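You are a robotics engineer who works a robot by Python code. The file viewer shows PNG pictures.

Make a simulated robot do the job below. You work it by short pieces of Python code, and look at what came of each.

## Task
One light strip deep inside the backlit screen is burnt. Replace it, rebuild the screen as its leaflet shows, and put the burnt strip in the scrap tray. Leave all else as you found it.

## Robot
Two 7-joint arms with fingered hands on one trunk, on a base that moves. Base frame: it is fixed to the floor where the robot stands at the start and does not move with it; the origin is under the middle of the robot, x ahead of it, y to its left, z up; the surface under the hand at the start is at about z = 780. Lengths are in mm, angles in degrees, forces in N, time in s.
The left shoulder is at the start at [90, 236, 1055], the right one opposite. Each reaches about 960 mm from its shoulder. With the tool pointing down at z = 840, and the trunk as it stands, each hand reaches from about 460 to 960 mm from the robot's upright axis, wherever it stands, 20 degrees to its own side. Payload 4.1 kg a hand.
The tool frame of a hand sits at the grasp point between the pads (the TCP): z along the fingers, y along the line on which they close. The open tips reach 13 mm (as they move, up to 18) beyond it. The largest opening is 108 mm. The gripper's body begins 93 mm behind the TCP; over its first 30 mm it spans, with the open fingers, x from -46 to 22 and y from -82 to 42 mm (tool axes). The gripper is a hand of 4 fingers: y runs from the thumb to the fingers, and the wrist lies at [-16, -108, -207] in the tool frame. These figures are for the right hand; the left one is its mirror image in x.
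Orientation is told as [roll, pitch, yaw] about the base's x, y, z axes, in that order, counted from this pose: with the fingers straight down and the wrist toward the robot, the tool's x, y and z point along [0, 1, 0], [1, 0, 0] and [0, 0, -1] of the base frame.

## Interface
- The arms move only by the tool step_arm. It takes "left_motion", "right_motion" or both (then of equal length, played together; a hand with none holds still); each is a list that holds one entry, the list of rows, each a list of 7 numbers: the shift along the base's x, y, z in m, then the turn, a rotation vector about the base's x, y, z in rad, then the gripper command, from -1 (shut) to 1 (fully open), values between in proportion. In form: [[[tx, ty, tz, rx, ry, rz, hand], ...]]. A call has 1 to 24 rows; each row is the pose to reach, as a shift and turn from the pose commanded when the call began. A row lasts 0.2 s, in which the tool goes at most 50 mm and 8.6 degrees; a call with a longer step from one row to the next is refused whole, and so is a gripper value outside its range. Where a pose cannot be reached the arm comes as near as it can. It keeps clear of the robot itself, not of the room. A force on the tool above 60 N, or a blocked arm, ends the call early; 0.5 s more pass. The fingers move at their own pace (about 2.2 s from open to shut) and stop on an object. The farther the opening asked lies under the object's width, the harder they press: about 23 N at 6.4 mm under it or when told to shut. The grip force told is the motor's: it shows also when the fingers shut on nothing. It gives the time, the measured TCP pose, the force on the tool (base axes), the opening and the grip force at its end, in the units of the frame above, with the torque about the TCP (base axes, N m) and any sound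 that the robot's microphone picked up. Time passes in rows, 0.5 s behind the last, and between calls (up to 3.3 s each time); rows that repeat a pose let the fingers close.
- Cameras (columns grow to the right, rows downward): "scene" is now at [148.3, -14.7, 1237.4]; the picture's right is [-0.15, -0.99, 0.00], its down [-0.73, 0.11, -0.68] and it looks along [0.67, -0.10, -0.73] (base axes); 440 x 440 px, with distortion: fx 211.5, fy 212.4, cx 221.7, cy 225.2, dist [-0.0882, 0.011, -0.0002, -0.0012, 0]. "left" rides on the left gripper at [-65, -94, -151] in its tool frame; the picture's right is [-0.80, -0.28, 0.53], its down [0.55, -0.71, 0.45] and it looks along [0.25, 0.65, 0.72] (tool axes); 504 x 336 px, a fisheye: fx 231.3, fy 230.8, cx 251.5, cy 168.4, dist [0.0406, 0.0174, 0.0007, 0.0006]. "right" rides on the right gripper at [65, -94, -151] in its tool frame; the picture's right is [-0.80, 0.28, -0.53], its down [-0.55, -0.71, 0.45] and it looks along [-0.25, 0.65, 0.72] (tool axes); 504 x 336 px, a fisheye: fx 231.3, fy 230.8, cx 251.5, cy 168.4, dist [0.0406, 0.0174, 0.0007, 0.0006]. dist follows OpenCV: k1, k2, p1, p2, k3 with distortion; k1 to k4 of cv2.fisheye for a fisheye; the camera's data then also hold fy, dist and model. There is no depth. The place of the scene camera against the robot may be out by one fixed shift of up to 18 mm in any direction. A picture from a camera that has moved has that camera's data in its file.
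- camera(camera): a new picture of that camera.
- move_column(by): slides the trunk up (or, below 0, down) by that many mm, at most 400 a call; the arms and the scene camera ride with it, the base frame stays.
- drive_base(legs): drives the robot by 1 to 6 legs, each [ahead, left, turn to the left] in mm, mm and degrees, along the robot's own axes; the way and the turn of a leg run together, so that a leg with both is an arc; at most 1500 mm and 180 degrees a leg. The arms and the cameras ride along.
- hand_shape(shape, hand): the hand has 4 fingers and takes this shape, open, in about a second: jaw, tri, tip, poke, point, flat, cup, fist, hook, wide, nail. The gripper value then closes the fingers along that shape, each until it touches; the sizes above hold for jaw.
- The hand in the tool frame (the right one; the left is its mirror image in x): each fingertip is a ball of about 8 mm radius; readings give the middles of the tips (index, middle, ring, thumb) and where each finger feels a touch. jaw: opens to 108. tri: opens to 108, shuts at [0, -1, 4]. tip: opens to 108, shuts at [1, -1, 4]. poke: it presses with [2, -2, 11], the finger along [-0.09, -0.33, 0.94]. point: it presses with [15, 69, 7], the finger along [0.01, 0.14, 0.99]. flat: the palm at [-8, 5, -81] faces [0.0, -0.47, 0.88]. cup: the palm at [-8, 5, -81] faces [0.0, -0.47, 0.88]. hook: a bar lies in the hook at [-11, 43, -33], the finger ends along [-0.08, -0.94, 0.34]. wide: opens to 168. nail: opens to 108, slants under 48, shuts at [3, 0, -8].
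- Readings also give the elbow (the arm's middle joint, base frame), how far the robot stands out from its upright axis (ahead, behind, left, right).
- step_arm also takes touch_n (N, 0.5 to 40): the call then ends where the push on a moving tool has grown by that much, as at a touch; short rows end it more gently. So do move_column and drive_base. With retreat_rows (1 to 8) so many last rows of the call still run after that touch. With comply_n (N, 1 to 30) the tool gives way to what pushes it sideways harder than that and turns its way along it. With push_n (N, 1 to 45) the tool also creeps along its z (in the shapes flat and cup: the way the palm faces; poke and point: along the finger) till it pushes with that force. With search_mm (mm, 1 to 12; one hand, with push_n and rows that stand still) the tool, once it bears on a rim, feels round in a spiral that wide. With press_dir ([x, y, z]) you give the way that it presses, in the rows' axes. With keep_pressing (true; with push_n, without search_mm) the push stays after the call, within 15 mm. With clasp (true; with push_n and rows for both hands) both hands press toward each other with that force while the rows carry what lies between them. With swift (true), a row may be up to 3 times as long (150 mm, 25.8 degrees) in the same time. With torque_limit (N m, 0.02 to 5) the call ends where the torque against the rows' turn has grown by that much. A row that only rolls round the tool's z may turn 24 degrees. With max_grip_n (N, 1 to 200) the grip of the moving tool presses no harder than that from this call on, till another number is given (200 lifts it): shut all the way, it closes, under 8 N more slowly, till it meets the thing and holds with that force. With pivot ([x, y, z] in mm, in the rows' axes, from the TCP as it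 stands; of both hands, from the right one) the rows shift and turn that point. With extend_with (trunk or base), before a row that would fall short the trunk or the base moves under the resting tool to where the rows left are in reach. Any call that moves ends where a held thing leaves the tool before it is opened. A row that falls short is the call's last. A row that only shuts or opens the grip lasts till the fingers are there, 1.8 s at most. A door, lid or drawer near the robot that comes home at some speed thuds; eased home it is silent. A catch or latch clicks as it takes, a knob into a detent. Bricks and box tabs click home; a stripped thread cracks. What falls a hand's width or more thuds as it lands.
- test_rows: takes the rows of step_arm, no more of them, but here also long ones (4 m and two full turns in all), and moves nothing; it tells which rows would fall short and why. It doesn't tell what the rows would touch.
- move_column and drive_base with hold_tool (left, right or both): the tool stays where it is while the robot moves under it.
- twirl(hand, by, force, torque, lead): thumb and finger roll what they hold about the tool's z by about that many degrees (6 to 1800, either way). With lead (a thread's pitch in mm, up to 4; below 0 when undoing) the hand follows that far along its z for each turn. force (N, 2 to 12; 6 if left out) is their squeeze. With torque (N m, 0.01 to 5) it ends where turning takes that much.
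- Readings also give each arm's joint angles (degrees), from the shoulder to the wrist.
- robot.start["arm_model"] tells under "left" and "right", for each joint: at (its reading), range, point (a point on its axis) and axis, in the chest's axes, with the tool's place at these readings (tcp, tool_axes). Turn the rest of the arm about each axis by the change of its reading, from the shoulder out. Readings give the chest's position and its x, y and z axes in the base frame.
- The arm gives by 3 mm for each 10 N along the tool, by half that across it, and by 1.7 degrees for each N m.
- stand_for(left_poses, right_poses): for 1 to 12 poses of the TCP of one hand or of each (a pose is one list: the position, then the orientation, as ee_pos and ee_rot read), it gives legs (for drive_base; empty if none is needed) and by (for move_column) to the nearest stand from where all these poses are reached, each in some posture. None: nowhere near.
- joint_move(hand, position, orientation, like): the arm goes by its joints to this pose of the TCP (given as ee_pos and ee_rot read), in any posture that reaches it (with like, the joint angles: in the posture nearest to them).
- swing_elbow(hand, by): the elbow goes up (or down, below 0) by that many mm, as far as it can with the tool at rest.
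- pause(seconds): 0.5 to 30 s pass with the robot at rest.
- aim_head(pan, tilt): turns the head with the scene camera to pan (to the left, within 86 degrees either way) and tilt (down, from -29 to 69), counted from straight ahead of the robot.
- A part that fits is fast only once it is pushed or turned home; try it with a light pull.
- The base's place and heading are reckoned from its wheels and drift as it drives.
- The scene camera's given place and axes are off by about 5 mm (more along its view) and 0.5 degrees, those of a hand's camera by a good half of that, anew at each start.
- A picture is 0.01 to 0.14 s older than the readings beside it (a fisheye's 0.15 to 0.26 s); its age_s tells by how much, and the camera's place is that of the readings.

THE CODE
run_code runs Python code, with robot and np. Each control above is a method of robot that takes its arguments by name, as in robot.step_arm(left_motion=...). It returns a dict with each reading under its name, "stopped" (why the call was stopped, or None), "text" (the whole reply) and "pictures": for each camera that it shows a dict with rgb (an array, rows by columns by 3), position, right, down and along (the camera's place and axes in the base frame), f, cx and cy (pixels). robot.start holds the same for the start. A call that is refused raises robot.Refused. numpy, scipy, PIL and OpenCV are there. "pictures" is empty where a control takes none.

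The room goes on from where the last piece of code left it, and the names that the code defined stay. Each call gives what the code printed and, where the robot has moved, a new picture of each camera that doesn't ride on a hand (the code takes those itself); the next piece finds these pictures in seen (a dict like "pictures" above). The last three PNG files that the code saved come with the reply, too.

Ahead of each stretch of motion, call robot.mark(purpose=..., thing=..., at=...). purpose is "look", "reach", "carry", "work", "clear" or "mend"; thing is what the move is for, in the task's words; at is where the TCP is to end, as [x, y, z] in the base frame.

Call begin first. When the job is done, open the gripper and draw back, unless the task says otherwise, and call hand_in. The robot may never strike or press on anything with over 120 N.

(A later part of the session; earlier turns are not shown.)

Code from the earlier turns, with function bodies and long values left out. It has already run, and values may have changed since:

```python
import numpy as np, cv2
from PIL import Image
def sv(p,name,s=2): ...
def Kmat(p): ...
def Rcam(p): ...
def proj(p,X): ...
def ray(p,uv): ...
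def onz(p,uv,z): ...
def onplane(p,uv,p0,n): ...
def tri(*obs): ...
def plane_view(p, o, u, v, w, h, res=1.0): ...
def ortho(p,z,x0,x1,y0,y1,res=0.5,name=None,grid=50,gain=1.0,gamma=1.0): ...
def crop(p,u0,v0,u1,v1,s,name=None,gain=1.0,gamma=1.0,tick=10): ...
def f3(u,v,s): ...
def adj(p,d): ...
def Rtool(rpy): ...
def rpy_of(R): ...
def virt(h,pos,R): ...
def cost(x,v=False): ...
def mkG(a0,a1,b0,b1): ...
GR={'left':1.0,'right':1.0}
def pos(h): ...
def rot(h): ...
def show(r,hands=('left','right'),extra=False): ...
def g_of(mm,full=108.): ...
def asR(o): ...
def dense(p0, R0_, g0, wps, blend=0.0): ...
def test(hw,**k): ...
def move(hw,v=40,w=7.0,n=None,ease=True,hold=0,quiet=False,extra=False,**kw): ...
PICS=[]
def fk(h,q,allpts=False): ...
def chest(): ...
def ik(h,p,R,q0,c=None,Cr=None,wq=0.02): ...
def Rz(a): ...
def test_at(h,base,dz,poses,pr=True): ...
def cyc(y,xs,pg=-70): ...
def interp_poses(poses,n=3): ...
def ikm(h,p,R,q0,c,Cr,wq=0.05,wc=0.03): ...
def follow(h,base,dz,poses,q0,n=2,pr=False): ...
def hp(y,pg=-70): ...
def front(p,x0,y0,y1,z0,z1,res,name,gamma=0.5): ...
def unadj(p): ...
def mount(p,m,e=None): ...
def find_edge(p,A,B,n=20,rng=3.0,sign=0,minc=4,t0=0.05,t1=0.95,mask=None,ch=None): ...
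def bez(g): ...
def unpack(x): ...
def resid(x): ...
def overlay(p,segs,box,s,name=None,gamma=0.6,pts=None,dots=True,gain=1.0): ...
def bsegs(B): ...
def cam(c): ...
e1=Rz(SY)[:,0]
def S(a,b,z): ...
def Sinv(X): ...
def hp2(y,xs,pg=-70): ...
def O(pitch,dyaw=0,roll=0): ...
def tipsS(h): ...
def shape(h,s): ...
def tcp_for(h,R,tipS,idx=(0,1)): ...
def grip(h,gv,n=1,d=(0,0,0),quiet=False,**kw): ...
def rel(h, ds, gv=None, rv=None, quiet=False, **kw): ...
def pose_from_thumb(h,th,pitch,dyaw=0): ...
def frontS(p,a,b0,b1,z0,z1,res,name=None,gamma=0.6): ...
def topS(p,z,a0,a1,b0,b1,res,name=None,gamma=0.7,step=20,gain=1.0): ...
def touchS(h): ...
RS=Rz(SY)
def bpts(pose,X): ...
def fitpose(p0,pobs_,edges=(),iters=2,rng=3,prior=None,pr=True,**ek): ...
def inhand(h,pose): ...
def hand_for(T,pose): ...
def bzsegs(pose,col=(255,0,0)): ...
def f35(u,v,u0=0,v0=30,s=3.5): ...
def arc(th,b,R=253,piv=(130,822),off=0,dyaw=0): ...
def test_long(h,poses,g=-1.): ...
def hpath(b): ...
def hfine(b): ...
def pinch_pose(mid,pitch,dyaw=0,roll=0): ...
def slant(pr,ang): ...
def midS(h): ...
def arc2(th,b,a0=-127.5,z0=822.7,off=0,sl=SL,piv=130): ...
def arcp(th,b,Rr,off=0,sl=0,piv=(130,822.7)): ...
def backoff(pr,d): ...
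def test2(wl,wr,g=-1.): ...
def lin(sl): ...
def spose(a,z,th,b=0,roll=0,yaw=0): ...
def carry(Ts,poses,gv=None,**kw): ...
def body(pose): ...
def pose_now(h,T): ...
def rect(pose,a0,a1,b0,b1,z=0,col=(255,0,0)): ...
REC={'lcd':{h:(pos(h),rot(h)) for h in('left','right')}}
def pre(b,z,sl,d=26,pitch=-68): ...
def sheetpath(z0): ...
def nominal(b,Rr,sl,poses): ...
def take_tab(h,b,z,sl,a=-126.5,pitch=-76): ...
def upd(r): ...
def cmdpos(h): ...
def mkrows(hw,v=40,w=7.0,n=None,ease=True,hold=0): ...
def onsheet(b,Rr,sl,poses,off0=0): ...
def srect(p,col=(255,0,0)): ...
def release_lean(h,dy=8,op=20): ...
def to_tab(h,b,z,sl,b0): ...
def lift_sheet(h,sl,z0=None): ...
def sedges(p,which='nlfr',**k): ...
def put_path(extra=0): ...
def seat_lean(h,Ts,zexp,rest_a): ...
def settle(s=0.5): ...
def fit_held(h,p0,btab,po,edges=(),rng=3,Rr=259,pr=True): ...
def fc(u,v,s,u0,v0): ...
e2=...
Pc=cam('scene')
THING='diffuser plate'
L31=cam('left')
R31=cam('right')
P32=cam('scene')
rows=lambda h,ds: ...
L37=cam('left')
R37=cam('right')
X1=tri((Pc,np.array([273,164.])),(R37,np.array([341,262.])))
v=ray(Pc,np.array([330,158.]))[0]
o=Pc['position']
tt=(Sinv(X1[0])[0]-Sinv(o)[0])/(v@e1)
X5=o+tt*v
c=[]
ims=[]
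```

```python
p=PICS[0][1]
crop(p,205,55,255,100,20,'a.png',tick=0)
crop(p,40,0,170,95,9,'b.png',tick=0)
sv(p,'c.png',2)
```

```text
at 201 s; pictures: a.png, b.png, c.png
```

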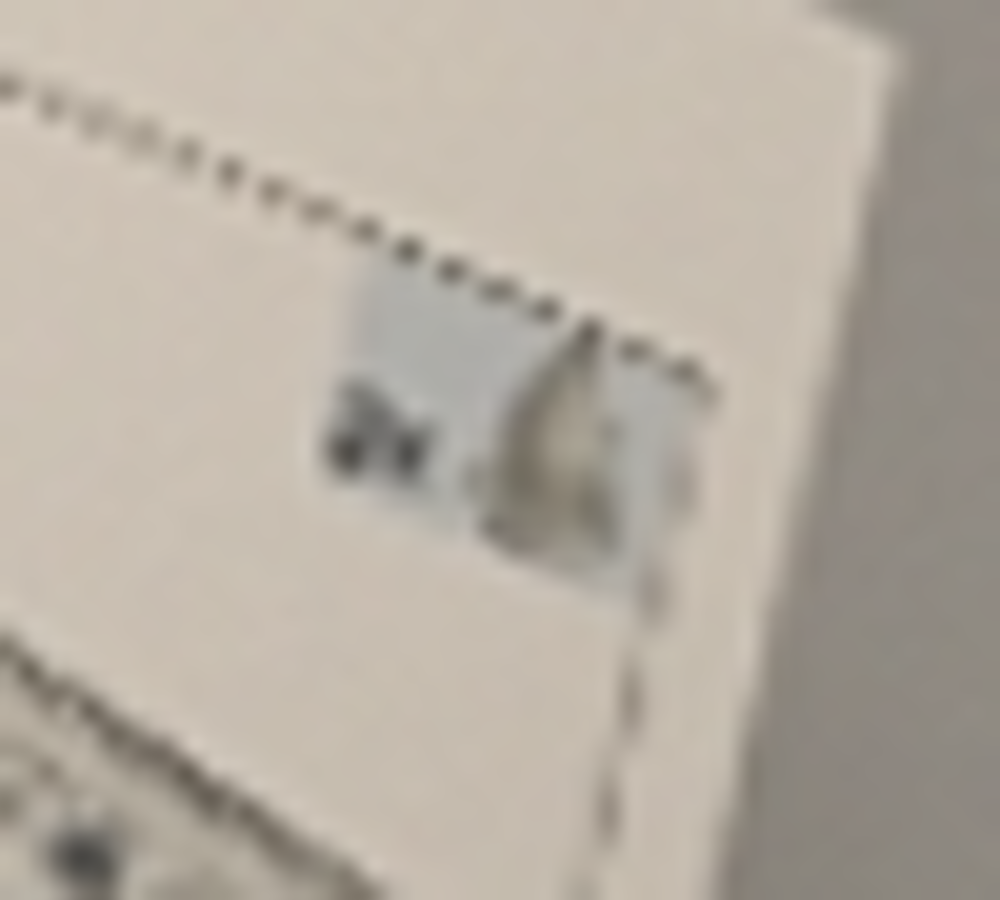

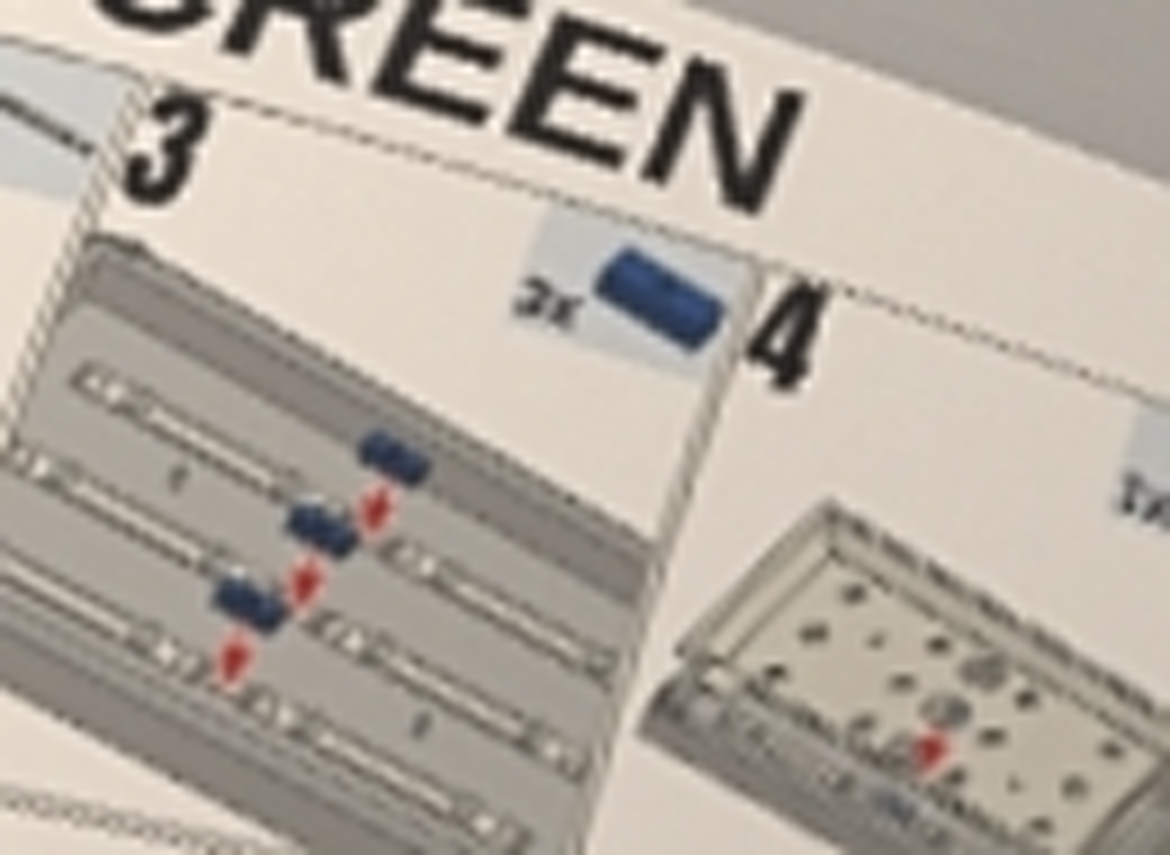

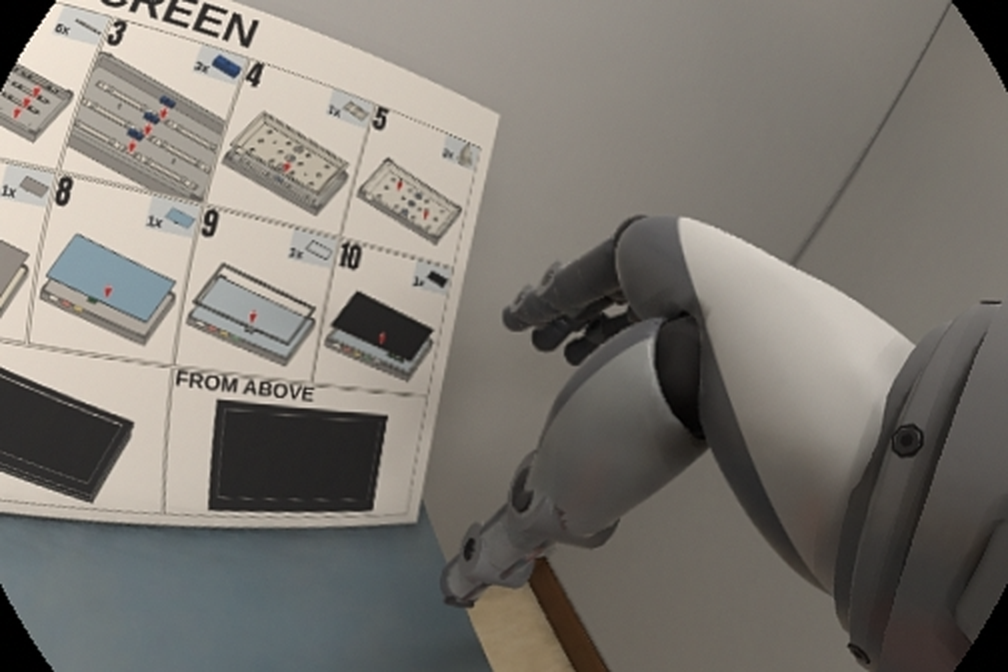

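```python
PINL=np.array([41.,92.]); PINR=np.array([-24.,-92.])
def down(a,b,z,dyaw=0,pitch=0): return (S(a,b,z),O(pitch,dyaw))
lw=[backoff((pos('left'),rot('left')),42),(S(130,120,1070),O(-15,-8,-6)),(S(55,100,960),O(-5,-16)),down(*PINL,852,-20)]
rw=[(pos('right')+[-10,0,4],rot('right')),(S(120,-120,1070),O(-15,8,6)),(S(10,-100,960),O(-5,16)),down(*PINR,852,20)]
test2(lw+[down(*PINL,798,-20)],rw+[down(*PINR,798,20)])
```

```text
['every row is in reach']
at 201 s; pictures: scene
```

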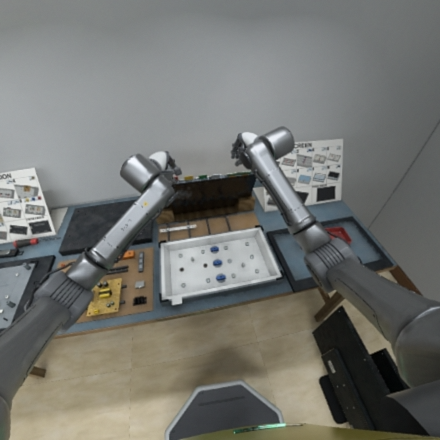

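```python
THING='support pins'
robot.mark(purpose='reach',thing=THING,at=list(map(float,lw[-1][0])))
r=move({'left':lw,'right':rw},v=[22,45,45,35],w=7.5,hold=0)
shape('left','tip'); r=shape('right','tip')
print(r['left_fingertips'],r['right_fingertips'])
A1=cam('left'); B1=cam('right')
pts=[S(*PINL,790),S(*PINL,808),S(*PINR,790),S(*PINR,808)]
overlay(A1,[],(0,0,504,336),2,'a.png',pts=pts,gamma=1.2)
overlay(B1,[],(0,0,504,336),2,'b.png',pts=pts,gamma=1.2)
```

```text
t 205.0 stopped: None
  left [632.0, 44.0, 850.4] [0.2, 0.0, -16.5] F [-0.4, -0.5, 0.6] T [-0.01, -0.02, -0.02] open 20.2 gf 0.0
  right [576.5, -140.4, 851.2] [-0.2, -0.2, 23.3] F [-0.1, 0.0, 0.4] T [0.02, -0.01, 0.0] open 14.5 gf 0.0
  * left joints allow a turn about the tool's z of : [210.0, -90.0]
  * right joints allow a turn about the tool's z of : [70.0, -230.0]
[[-0.6, 57.1, 3.3], [10.0, -3.7, -50.8], [26.7, -8.0, -59.4], [6.9, -60.7, 2.2]] [[0.8, 60.7, 3.4], [-10.2, -4.0, -48.1], [-27.4, -7.9, -59.6], [-6.7, -59.9, 2.4]]
at 207 s; pictures: scene, a.png, b.png
```

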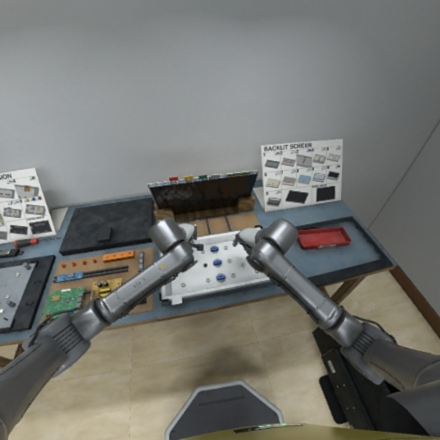

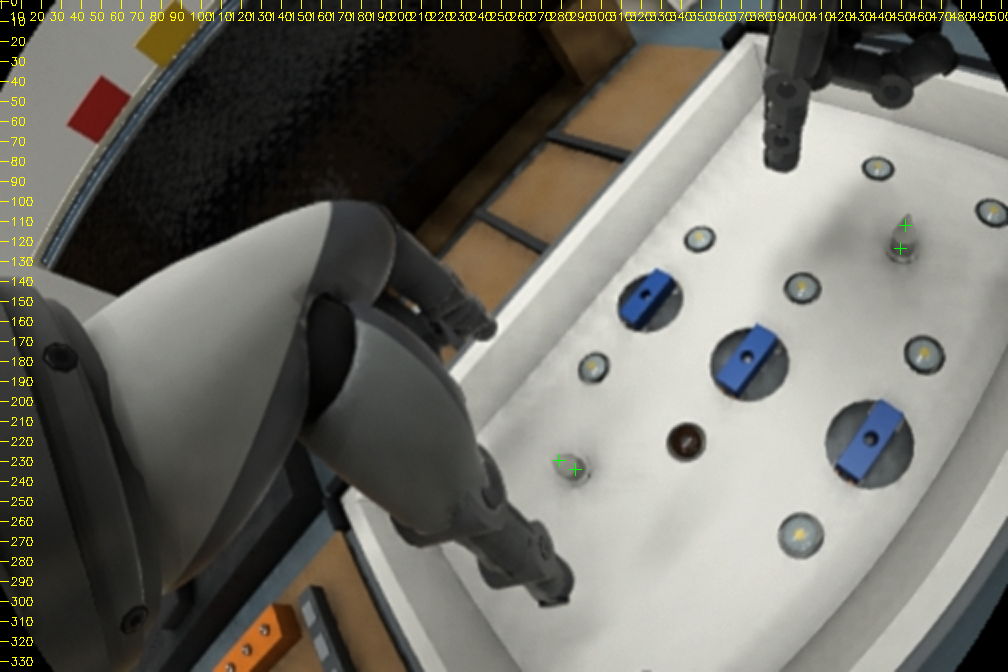

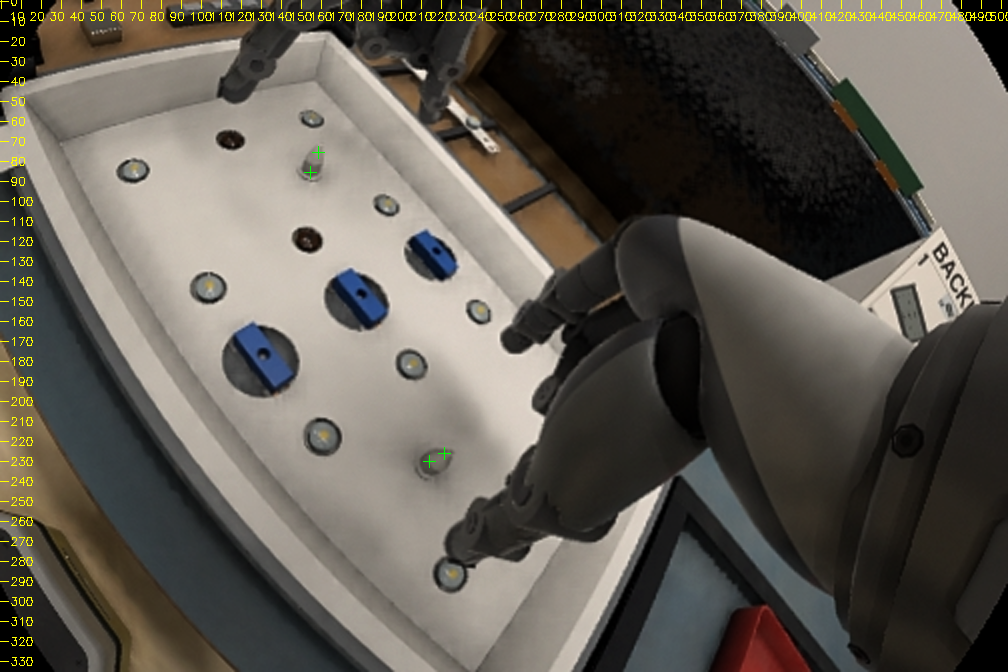

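```python
def zoom(p,X,half=16,s=14,gamma=1.0,pts=None,segs=(),stretch=True):
    uv=proj(p,np.array(X,float)); u,v=int(round(uv[0])),int(round(uv[1]))
    u0,v0=max(0,min(u-half,p['rgb'].shape[1]-2*half)),max(0,min(v-half,p['rgb'].shape[0]-2*half))
    q=dict(p); a=p['rgb'].astype(float)
    if stretch:
        sub=a[v0:v0+2*half,u0:u0+2*half]; lo,hi=np.percentile(sub,0.5),np.percentile(sub,99.8); a=np.clip((a-lo)/(hi-lo),0,1)*255
    q['rgb']=a.astype(np.uint8)
    return overlay(q,segs,(u0,v0,u0+2*half,v0+2*half),s,None,gamma=gamma,pts=pts)
def sheet(ims,name,cols=2):
    while len(ims)%cols: ims.append(ims[0]*0)
    Image.fromarray(np.vstack([np.hstack(ims[k:k+cols]) for k in range(0,len(ims),cols)])).save(name)
settle(); A1=cam('left'); B1=cam('right')
sheet([zoom(p,S(*q,798),pts=pts) for q in (PINL,PINR) for p in (A1,B1)],'a.png')
sheet([zoom(p,S(8.5,0,792),half=28,s=9) for p in (A1,B1)],'b.png')
```

```text
at 207 s; pictures: scene, a.png, b.png
```

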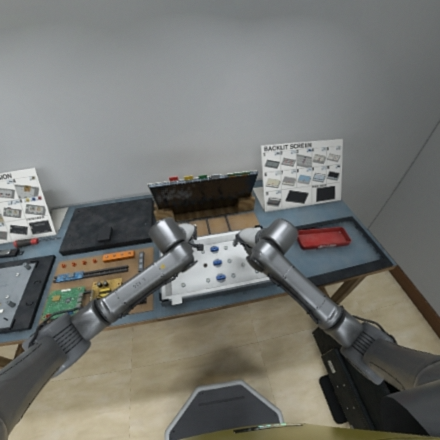

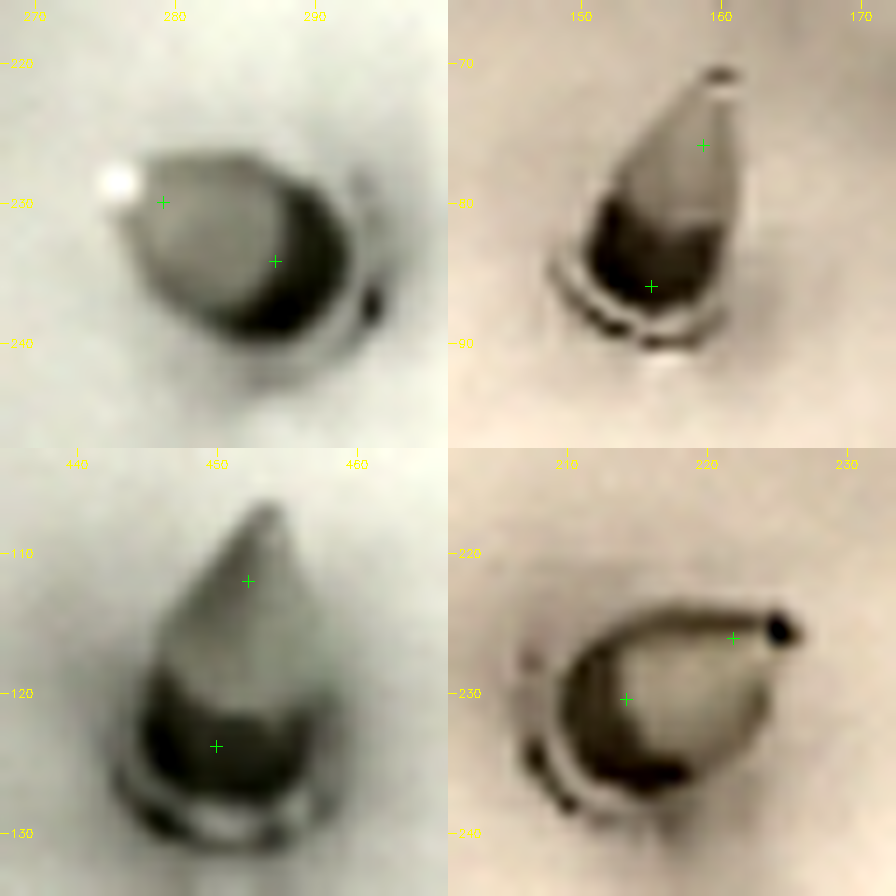

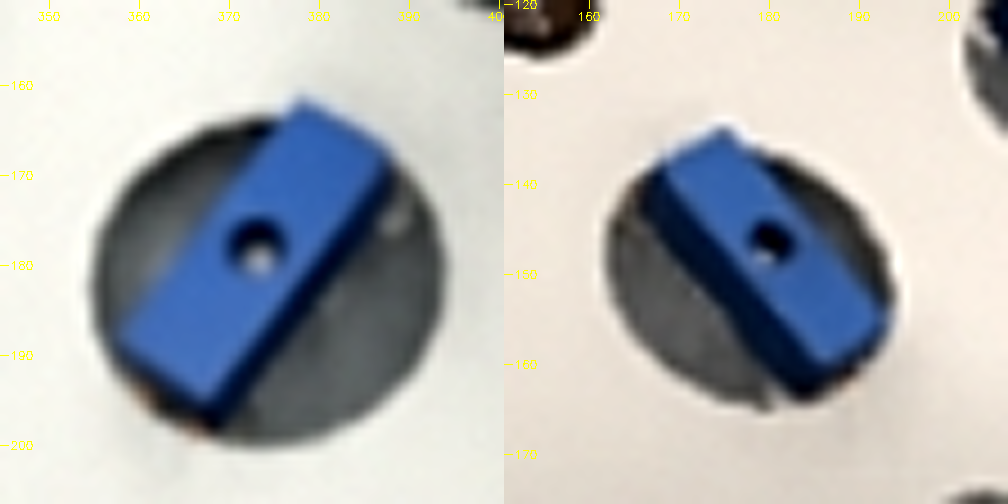

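```python
def triS(*o):
    X,e=tri(*[(p,np.array(uv,float)) for p,uv in o]); return Sinv(X).round(1),e
print('pinL tip',triS((A1,(276,228.5)),(B1,(160,71.3))))
print('pinR tip',triS((A1,(453.5,107.0)),(B1,(225.3,225.5))))
for nm,ua,ub in (('rf',(378,161.5),(193.3,154.7)),('rn',(388,168),(186,160.5)),('ln',(368,196),(168,138.5)),('lf',(357.5,188),(175,133.5)),('hole',(373,178),(180.2,146.5))):
    print(nm,triS((A1,ua),(B1,ub)))
# lens holes: dark ring centres
def ringfit(p,c,r0=7.5,z=789):
    # fit centre of a dark ring / disc in the plane z
    res=0.25; W=14
    im=plane_view(p,S(c[0]+W,c[1]+W,z),-e2,-e1,2*W,2*W,res).astype(float).mean(2)
    bg=np.percentile(im,90); m=(im<0.72*bg).astype(np.uint8)
    cs,_=cv2.findContours(m,cv2.RETR_EXTERNAL,cv2.CHAIN_APPROX_NONE); cc=max(cs,key=lambda k:cv2.contourArea(cv2.convexHull(k)))
    (x,y),(w,h),an=cv2.fitEllipse(cv2.convexHull(cc))
    return np.array([c[0]+W-y*res,c[1]+W-x*res]),w*res,h*res
for c in [(8.5,46),(8.5,-46),(73,46),(73,-46),(-56.5,46),(-56.5,-46)]:
    o=[]
    for p in (A1,B1):
        q,w,h=ringfit(p,c); o.append((p,proj(p,S(*q,789))))
    print(c,triS(*o),round(w,1),round(h,1))
```

```text
pinL tip (array([ 40. ,  91.9, 816.1]), [0.0, 0.0])
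pinR tip (array([-24.1, -93.1, 813.8]), [0.1, 0.1])
rf (array([ 13.6, -15.9, 797.1]), [0.2, 0.2])
rn (array([  2.8, -16.3, 794.7]), [0.3, 0.3])
ln (array([  2.3,  15.9, 794.8]), [0.7, 0.7])
lf (array([ 13.6,  16.3, 796.8]), [0.2, 0.2])
hole (array([  8. ,   0.1, 796.1]), [0.0, 0.0])
(8.5, 46) (array([  7.2,  47.3, 790.1]), [0.1, 0.1]) 18.7 19.6
(8.5, -46) (array([  8. , -47.5, 789.1]), [0.0, 0.0]) 19.1 19.6
(73, 46) (array([ 72.1,  47.4, 790.7]), [0.1, 0.1]) 18.9 19.9
(73, -46) (array([ 73.5, -47.1, 789.4]), [0.2, 0.2]) 18.7 19.6
(-56.5, 46) (array([-58. ,  47.2, 789.2]), [0.3, 0.3]) 19.0 19.3
(-56.5, -46) (array([-57.6, -47.9, 788.1]), [0.1, 0.1]) 18.8 19.3
at 207 s; pictures: none, as the robot has not moved
```

```python
PINL=np.array([40.,92.]); PINR=np.array([-24.3,-92.9])
def tippose(h,a,b,z,dyaw,pitch=0):
    R=O(pitch,dyaw); o=np.array([0.3 if h=='right' else -0.3,-0.8,3.5]); return S(a,b,z)-R@o,R
lw=[(*tippose('left',*PINL,824,-20),g_of(40)),(*tippose('left',*PINL,798.5,-20),g_of(26))]
rw=[(*tippose('right',*PINR,824,20),g_of(40)),(*tippose('right',*PINR,798.5,20),g_of(26))]
robot.mark(purpose='reach',thing=THING,at=list(map(float,lw[-1][0])))
r=move({'left':lw,'right':rw},v=[4.5,8],hold=2)
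print(tipsS('left')[[0,3]],tipsS('right')[[0,3]],r['left_fingertips'],r['right_fingertips'])
A2=cam('left'); B2=cam('right')
pts=[S(*PINL,790),S(*PINL,814.5),S(*PINR,790),S(*PINR,814.5)]+[S(*t) for h in ('left','right') for t in tipsS(h)[[0,3]]]
sheet([zoom(p,S(*q,800),half=36,s=7,pts=pts) for q in (PINL,PINR) for p in (A2,B2)],'a.png')
```

```text
t 210.3 stopped: None
  left [631.2, 49.2, 804.1] [0.2, 0.0, -16.5] F [0.1, 0.6, -0.8] T [-0.05, 0.01, -0.03] open 25.6 gf 0.0
  right [577.5, -141.8, 803.5] [0.2, 0.2, 23.3] F [-1.3, 1.1, 0.4] T [0.02, 0.03, 0.01] open 27.0 gf 0.1
  * left_mean force : [0.12, 0.01, 0.08]
  * right_mean force : [-0.09, 0.12, 0.74]
  * right_touch : [[4.7, 22.0, 13.3], None, None, None]
  * left joints allow a turn about the tool's z of : [140.0, -100.0]
  * right joints allow a turn about the tool's z of : [70.0, -220.0]
[[ 60.2  87.5 799.5]
 [ 20.9 102.4 801.6]] [[  -3.4  -86.1  799. ]
 [ -44.1 -102.1  800.3]] [[0.0, 19.9, 4.6], [8.6, -3.2, -50.4], [26.7, -8.0, -59.4], [0.6, -22.1, 2.5]] [[-0.2, 21.3, 4.4], [-9.0, -4.3, -50.9], [-26.9, -7.8, -58.5], [-1.4, -22.4, 3.3]]
at 210 s; pictures: scene, a.png
```

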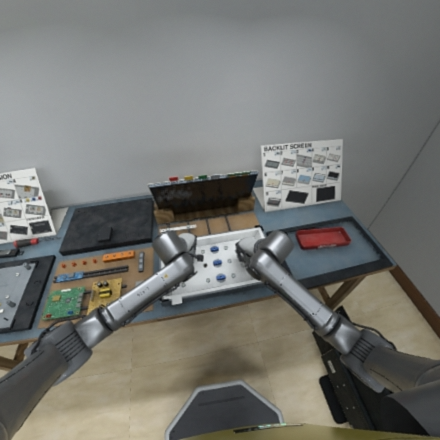

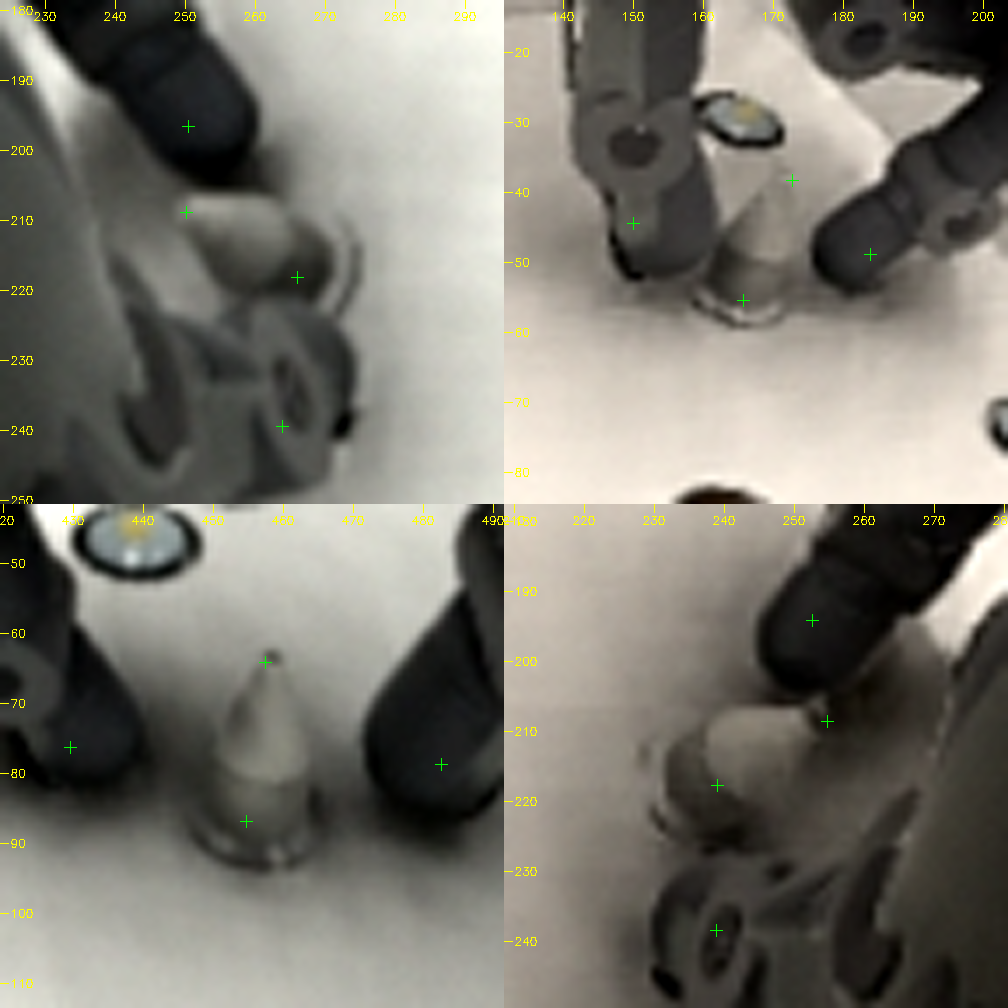

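```python
sheet([zoom(A2,S(*PINL,803),half=18,s=14),zoom(B2,S(*PINR,803),half=18,s=14),zoom(B2,S(*PINL,803),half=18,s=14),zoom(A2,S(*PINR,803),half=18,s=14)],'a.png')
for p,uv in ((A1,(276,228.5)),(B1,(160,71.3)),(A1,(453.5,107.0)),(B1,(225.3,225.5))):
    print(Sinv(onz(p,np.array(uv),814.8)).round(1))
```

```text
[ 40.7  92.1 814.8]
[ 41.3  93.  814.8]
[-24.3 -92.3 814.8]
[-24.7 -92.9 814.8]
at 210 s; pictures: a.png
```

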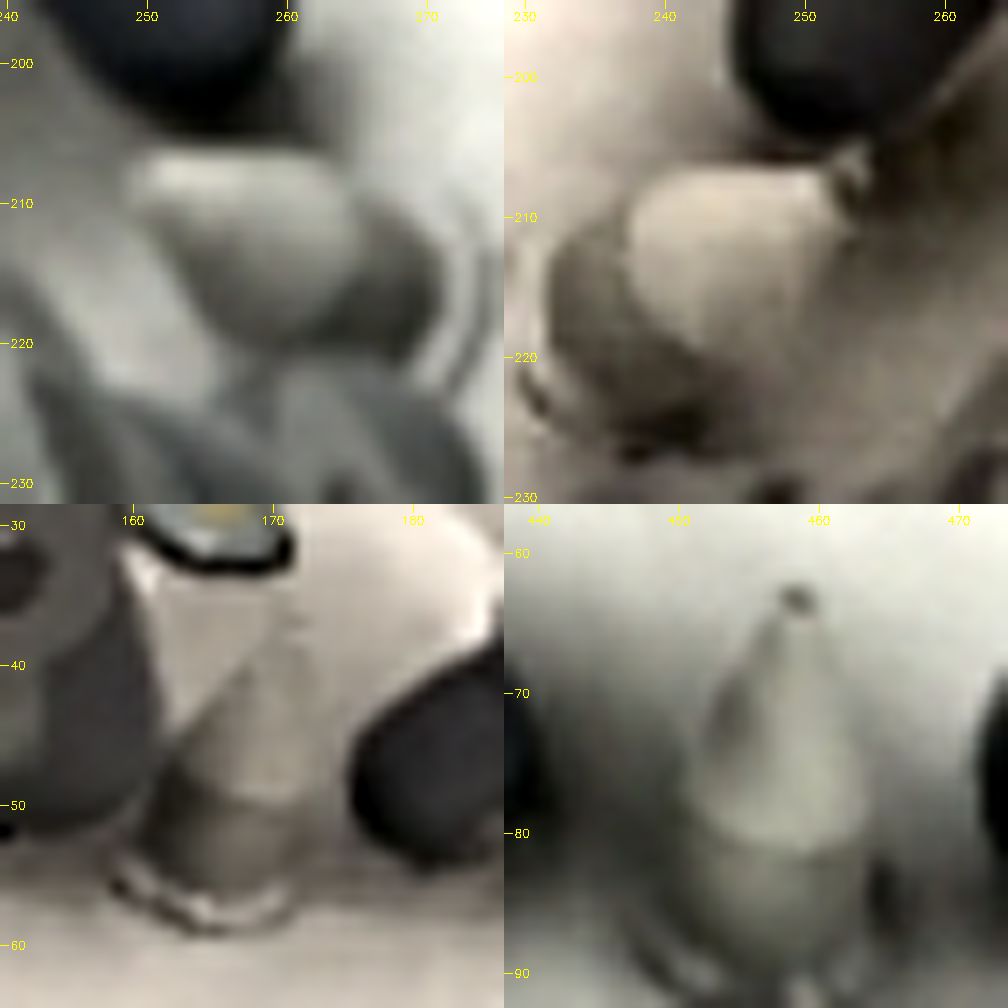

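```python
qL=Sinv(onz(A2,np.array([250.3,208.2]),814.8)); qR=Sinv(onz(B2,np.array([253,207.8]),814.8)); print(qL,qR)
def tmid(h): return tipsS(h)[[0,3]].mean(0)
dL=np.r_[qL[:2]-tmid('left')[:2],-1.0]; dR=np.r_[qR[:2]-tmid('right')[:2],0.0]; print(dL,dR)
robot.mark(purpose='reach',thing=THING,at=list(map(float,pos('left')+RS@dL)))
r=move({'left':[(pos('left')+RS@dL,rot('left'),g_of(22))],'right':[(pos('right')+RS@dR,rot('right'),g_of(22))]},v=2,ease=False,hold=1,quiet=True)
print(tmid('left'),tmid('right'),r.get('left_touch'),r.get('right_touch'))
def grip2(gl,gr,n=2,**kw):
    r=upd(robot.step_arm(left_motion=[[[0,0,0,0,0,0,float(gl)]]*n],right_motion=[[[0,0,0,0,0,0,float(gr)]]*n],**kw)); GR['left']=gl; GR['right']=gr; show(r); return r
r=grip2(-1,-1,n=3,max_grip_n=15)
print(r['left_fingertips'],r['right_fingertips']); print(tmid('left'),tmid('right'),touchS('left'),touchS('right'))
A3=cam('left'); B3=cam('right')
sheet([zoom(A3,S(*PINL,803),half=24,s=10),zoom(B3,S(*PINR,803),half=24,s=10),zoom(B3,S(*PINL,803),half=24,s=10),zoom(A3,S(*PINR,803),half=24,s=10)],'a.png')
```

```text
[ 40.1   91.47 814.8 ] [-25.28 -91.46 814.8 ]
[-0.45 -3.48 -1.  ] [-1.53  2.64  0.  ]
[ 40.1   91.55 798.25] [-27.  -92.5 800.7] [None, None, None, [-3.3, -24.3, 14.4]] [[2.9, 19.2, 14.3], None, None, None]
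t 213.7 stopped: None
  left [627.0, 45.8, 803.6] [0.2, 0.1, -16.5] F [-10.1, 2.6, 1.1] T [-0.01, 0.04, 0.0] open 3.9 gf 15.0
  right [574.2, -140.8, 804.2] [0.1, 0.1, 23.1] F [3.2, -1.2, -0.7] T [0.0, -0.05, -0.01] open 7.6 gf 11.0
  * left_mean force : [-2.11, 0.33, 1.5]
  * left_touch : [None, None, None, [-0.4, -6.3, 4.5]]
  * right_mean force : [0.72, -0.18, 0.84]
  * right_touch : [[2.2, 5.6, 4.3], None, None, [0.6, -5.8, 2.5]]
  * left joints allow a turn about the tool's z of : [140.0, -90.0]
  * right joints allow a turn about the tool's z of : [70.0, -220.0]
[[-6.9, -7.7, -2.2], [9.0, -2.8, -60.1], [27.5, -6.1, -68.9], [-1.1, -12.0, 3.0]] [[4.0, 9.8, 5.6], [-9.4, -4.1, -60.9], [-26.8, -5.7, -69.2], [1.0, -11.4, 2.8]]
[ 26.45  90.7  803.2 ] [-28.35 -89.9  800.  ] [None, None, None, [31.0, 92.9, 799.1]] [[-22.2, -88.0, 799.9], None, None, [-32.4, -93.4, 801.7]]
at 214 s; pictures: scene, a.png
```

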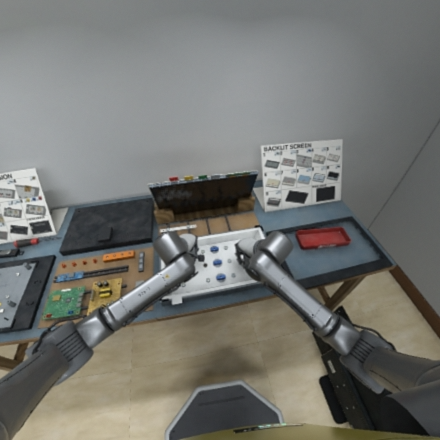

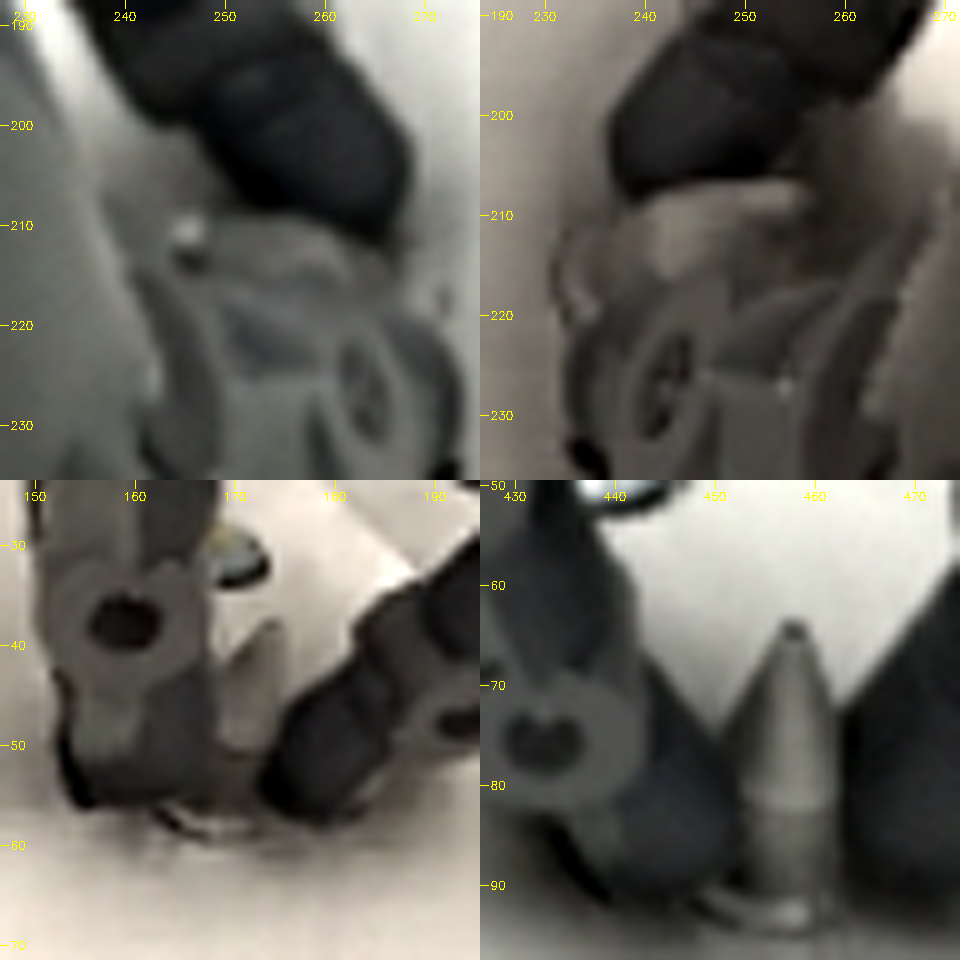

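```python
r=settle(); show(r); print(r['left_fingertips'],r['right_fingertips']); print(tipsS('left')[[0,3]],tipsS('right')[[0,3]],touchS('left'),touchS('right'))
A4=cam('left'); B4=cam('right')
sheet([zoom(A4,S(*PINL,803),half=24,s=10),zoom(B4,S(*PINR,803),half=24,s=10),zoom(B4,S(*PINL,803),half=24,s=10),zoom(A4,S(*PINR,803),half=24,s=10)],'a.png')
```

```text
t 214.2 stopped: None
  left [628.2, 42.9, 802.6] [-0.2, -0.1, -16.5] F [-9.6, -9.0, 1.9] T [-0.03, 0.05, 0.07] open 3.6 gf 0.4
  right [574.9, -140.2, 804.3] [0.3, 0.2, 23.2] F [1.0, 0.7, 0.6] T [-0.01, 0.0, 0.03] open 8.2 gf 12.5
  * left_mean force : [-10.54, -2.78, 0.95]
  * right_mean force : [2.02, 0.7, -0.35]
  * right_touch : [[1.0, 5.6, 4.3], None, None, [-0.4, -6.4, 3.2]]
[[-4.4, -7.0, -0.6], [9.7, -2.5, -64.5], [27.8, -3.3, -71.8], [-0.3, -11.5, 3.8]] [[1.1, 10.0, 4.5], [-9.1, -1.9, -63.4], [-27.0, -3.8, -71.1], [0.7, -12.0, 3.3]]
[[ 30.   86.4 803.2]
 [ 27.2  91.8 798.8]] [[-17.  -87.  799.8]
 [-37.6 -94.8 801. ]] None [[-21.1, -88.6, 800.0], None, None, [-31.9, -94.0, 801.1]]
at 214 s; pictures: scene, a.png
```

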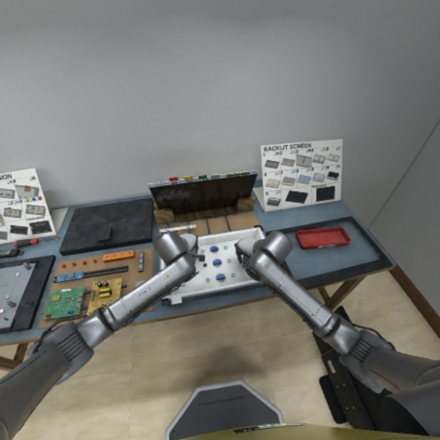

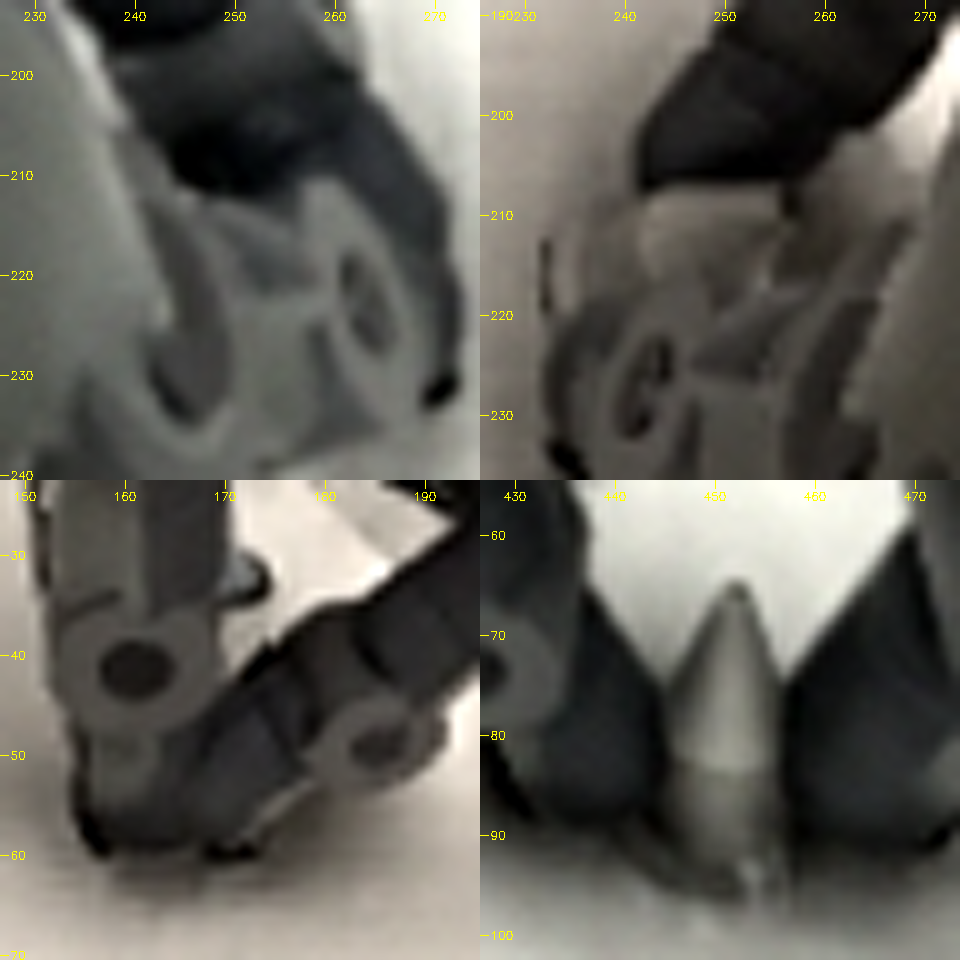

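```python
robot.mark(purpose='mend',thing=THING,at=list(map(float,pos('left'))))
r=grip('left',g_of(28),n=3,d=(0,0,1.5))
print(r['left_fingertips'],r.get('right_mean force'),r['right_opening'],r['right_fingertips'])
settle()
A5=cam('left'); B5=cam('right')
pts=[S(*PINL,790),S(*PINL,814.5),S(*PINR,790),S(*PINR,814.5)]
sheet([zoom(A5,S(*PINL,803),half=24,s=10,pts=pts),zoom(B5,S(*PINR,803),half=24,s=10,pts=pts),zoom(B5,S(*PINL,803),half=24,s=10,pts=pts),zoom(A5,S(*PINR,803),half=24,s=10,pts=pts)],'a.png')
sv(A5,'b.png',2)
```

```text
t 215.4 stopped: None
  left [630.7, 46.5, 803.2] [0.1, -0.2, -16.5] F [0.8, -0.2, 0.2] T [0.0, 0.02, 0.02] open 28.7 gf 0.1
  * left_mean force : [-3.23, -3.04, 0.71]
  * right_mean force : [1.6, 1.37, 0.13]
  * right_touch : [[1.7, 5.4, 4.8], None, None, [-0.7, -5.7, 3.3]]
  * left joints allow a turn about the tool's z of : [140.0, -100.0]
[[ 64.7  81.7 798.2]
 [ 40.3 101.9 853.9]
 [ 42.3 119.2 863.8]
 [ 20.5 100.2 800.1]]
[[-1.2, 25.8, 5.1], [9.6, -3.8, -50.7], [26.6, -7.8, -60.6], [1.2, -22.1, 3.0]] [1.6, 1.37, 0.13] 7.0 [[1.1, 10.0, 4.5], [-9.1, -1.9, -63.4], [-27.0, -3.8, -71.1], [1.3, -11.4, 3.1]]
at 216 s; pictures: scene, a.png, b.png
```

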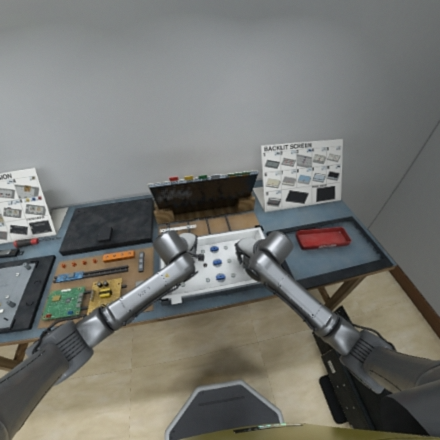

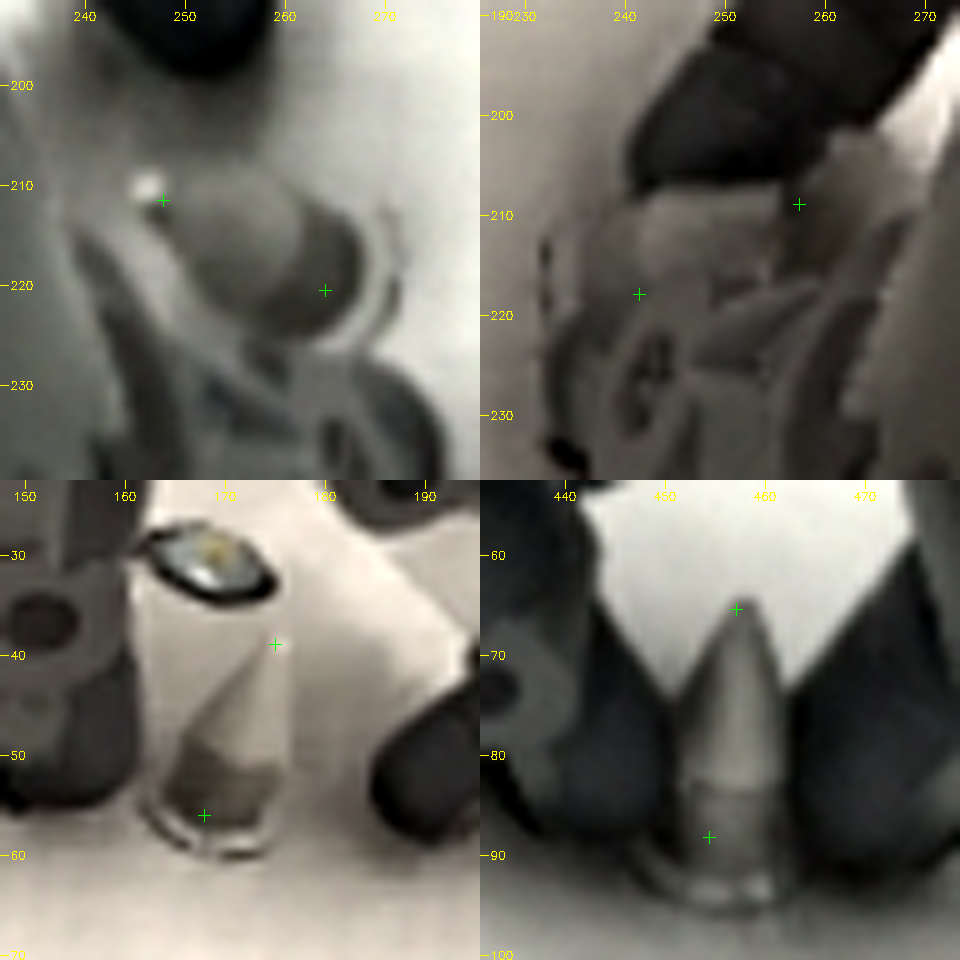

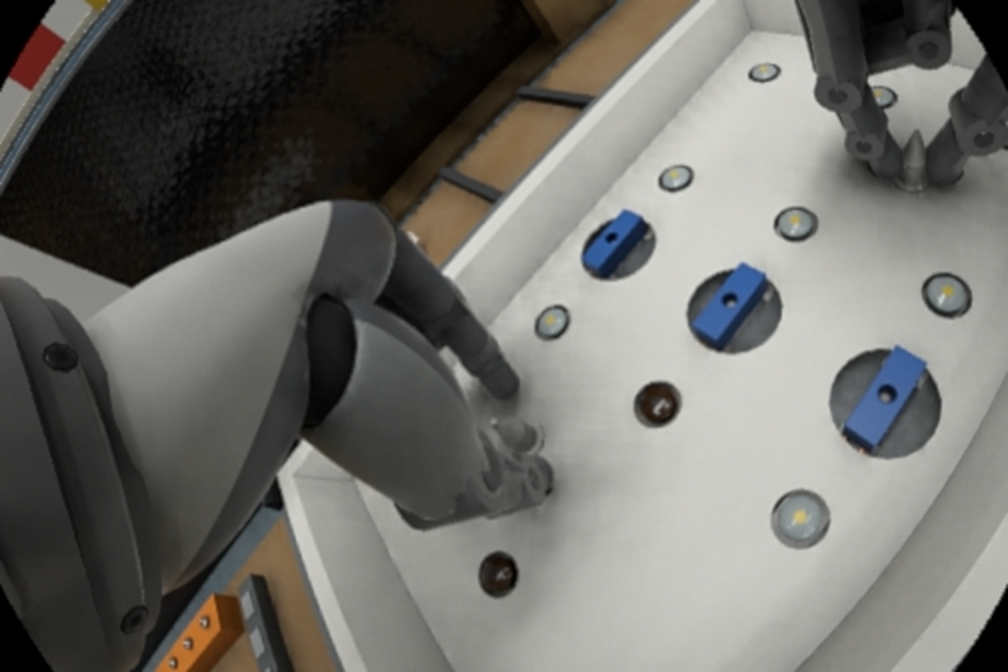

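```python
def intool(h,X): return (rot(h).T@(np.array(X)-pos(h))).round(1)
XL=onz(A5,np.array([246.4,210.4]),814.8); print(Sinv(XL).round(1),intool('left',XL))
print(triS((A5,(246.4,210.4)),(B5,(175.5,38.3))))
XR=tri((A5,np.array([457.7,65.0])),(B5,np.array([256.3,208.5])))[0]; print(Sinv(XR),intool('right',XR), intool('right',onz(B5,np.array([256.3,208.5]),814.8)))
# flange outline fit for the left pin
def circ(c,r,z,n=24):
    t=np.linspace(0,2*np.pi,n+1); Pp=[S(c[0]+r*np.cos(k),c[1]+r*np.sin(k),z) for k in t]; return Pp
q=Sinv(XL)
def dots(p,X,half,s,pts):
    im=zoom(p,X,half,s); uv=proj(p,np.array(X,float)); u,v=int(round(uv[0])),int(round(uv[1]))
    u0,v0=max(0,min(u-half,504-2*half)),max(0,min(v-half,336-2*half))
    for a in (proj(p,np.array(pts))-[u0,v0]+.5)*s: cv2.circle(im,(int(a[0]),int(a[1])),1,(255,0,0),-1)
    return im
cp=circ(q,8.5,790.5)+circ(q,6,791.5)+circ(q,6,801)
sheet([dots(A5,S(*PINL,803),18,14,cp),dots(B5,S(*PINL,803),18,14,cp)],'a.png')
```

```text
[ 41.5  92.2 814.8] [  1.1   0.6 -11.7]
(array([ 40.9,  92.2, 815.3]), [0.3, 0.3])
[-25.15 -92.   815.5 ] [ -0.3  -0.2 -12.1] [ -0.3  -0.1 -11.4]
at 216 s; pictures: a.png
```

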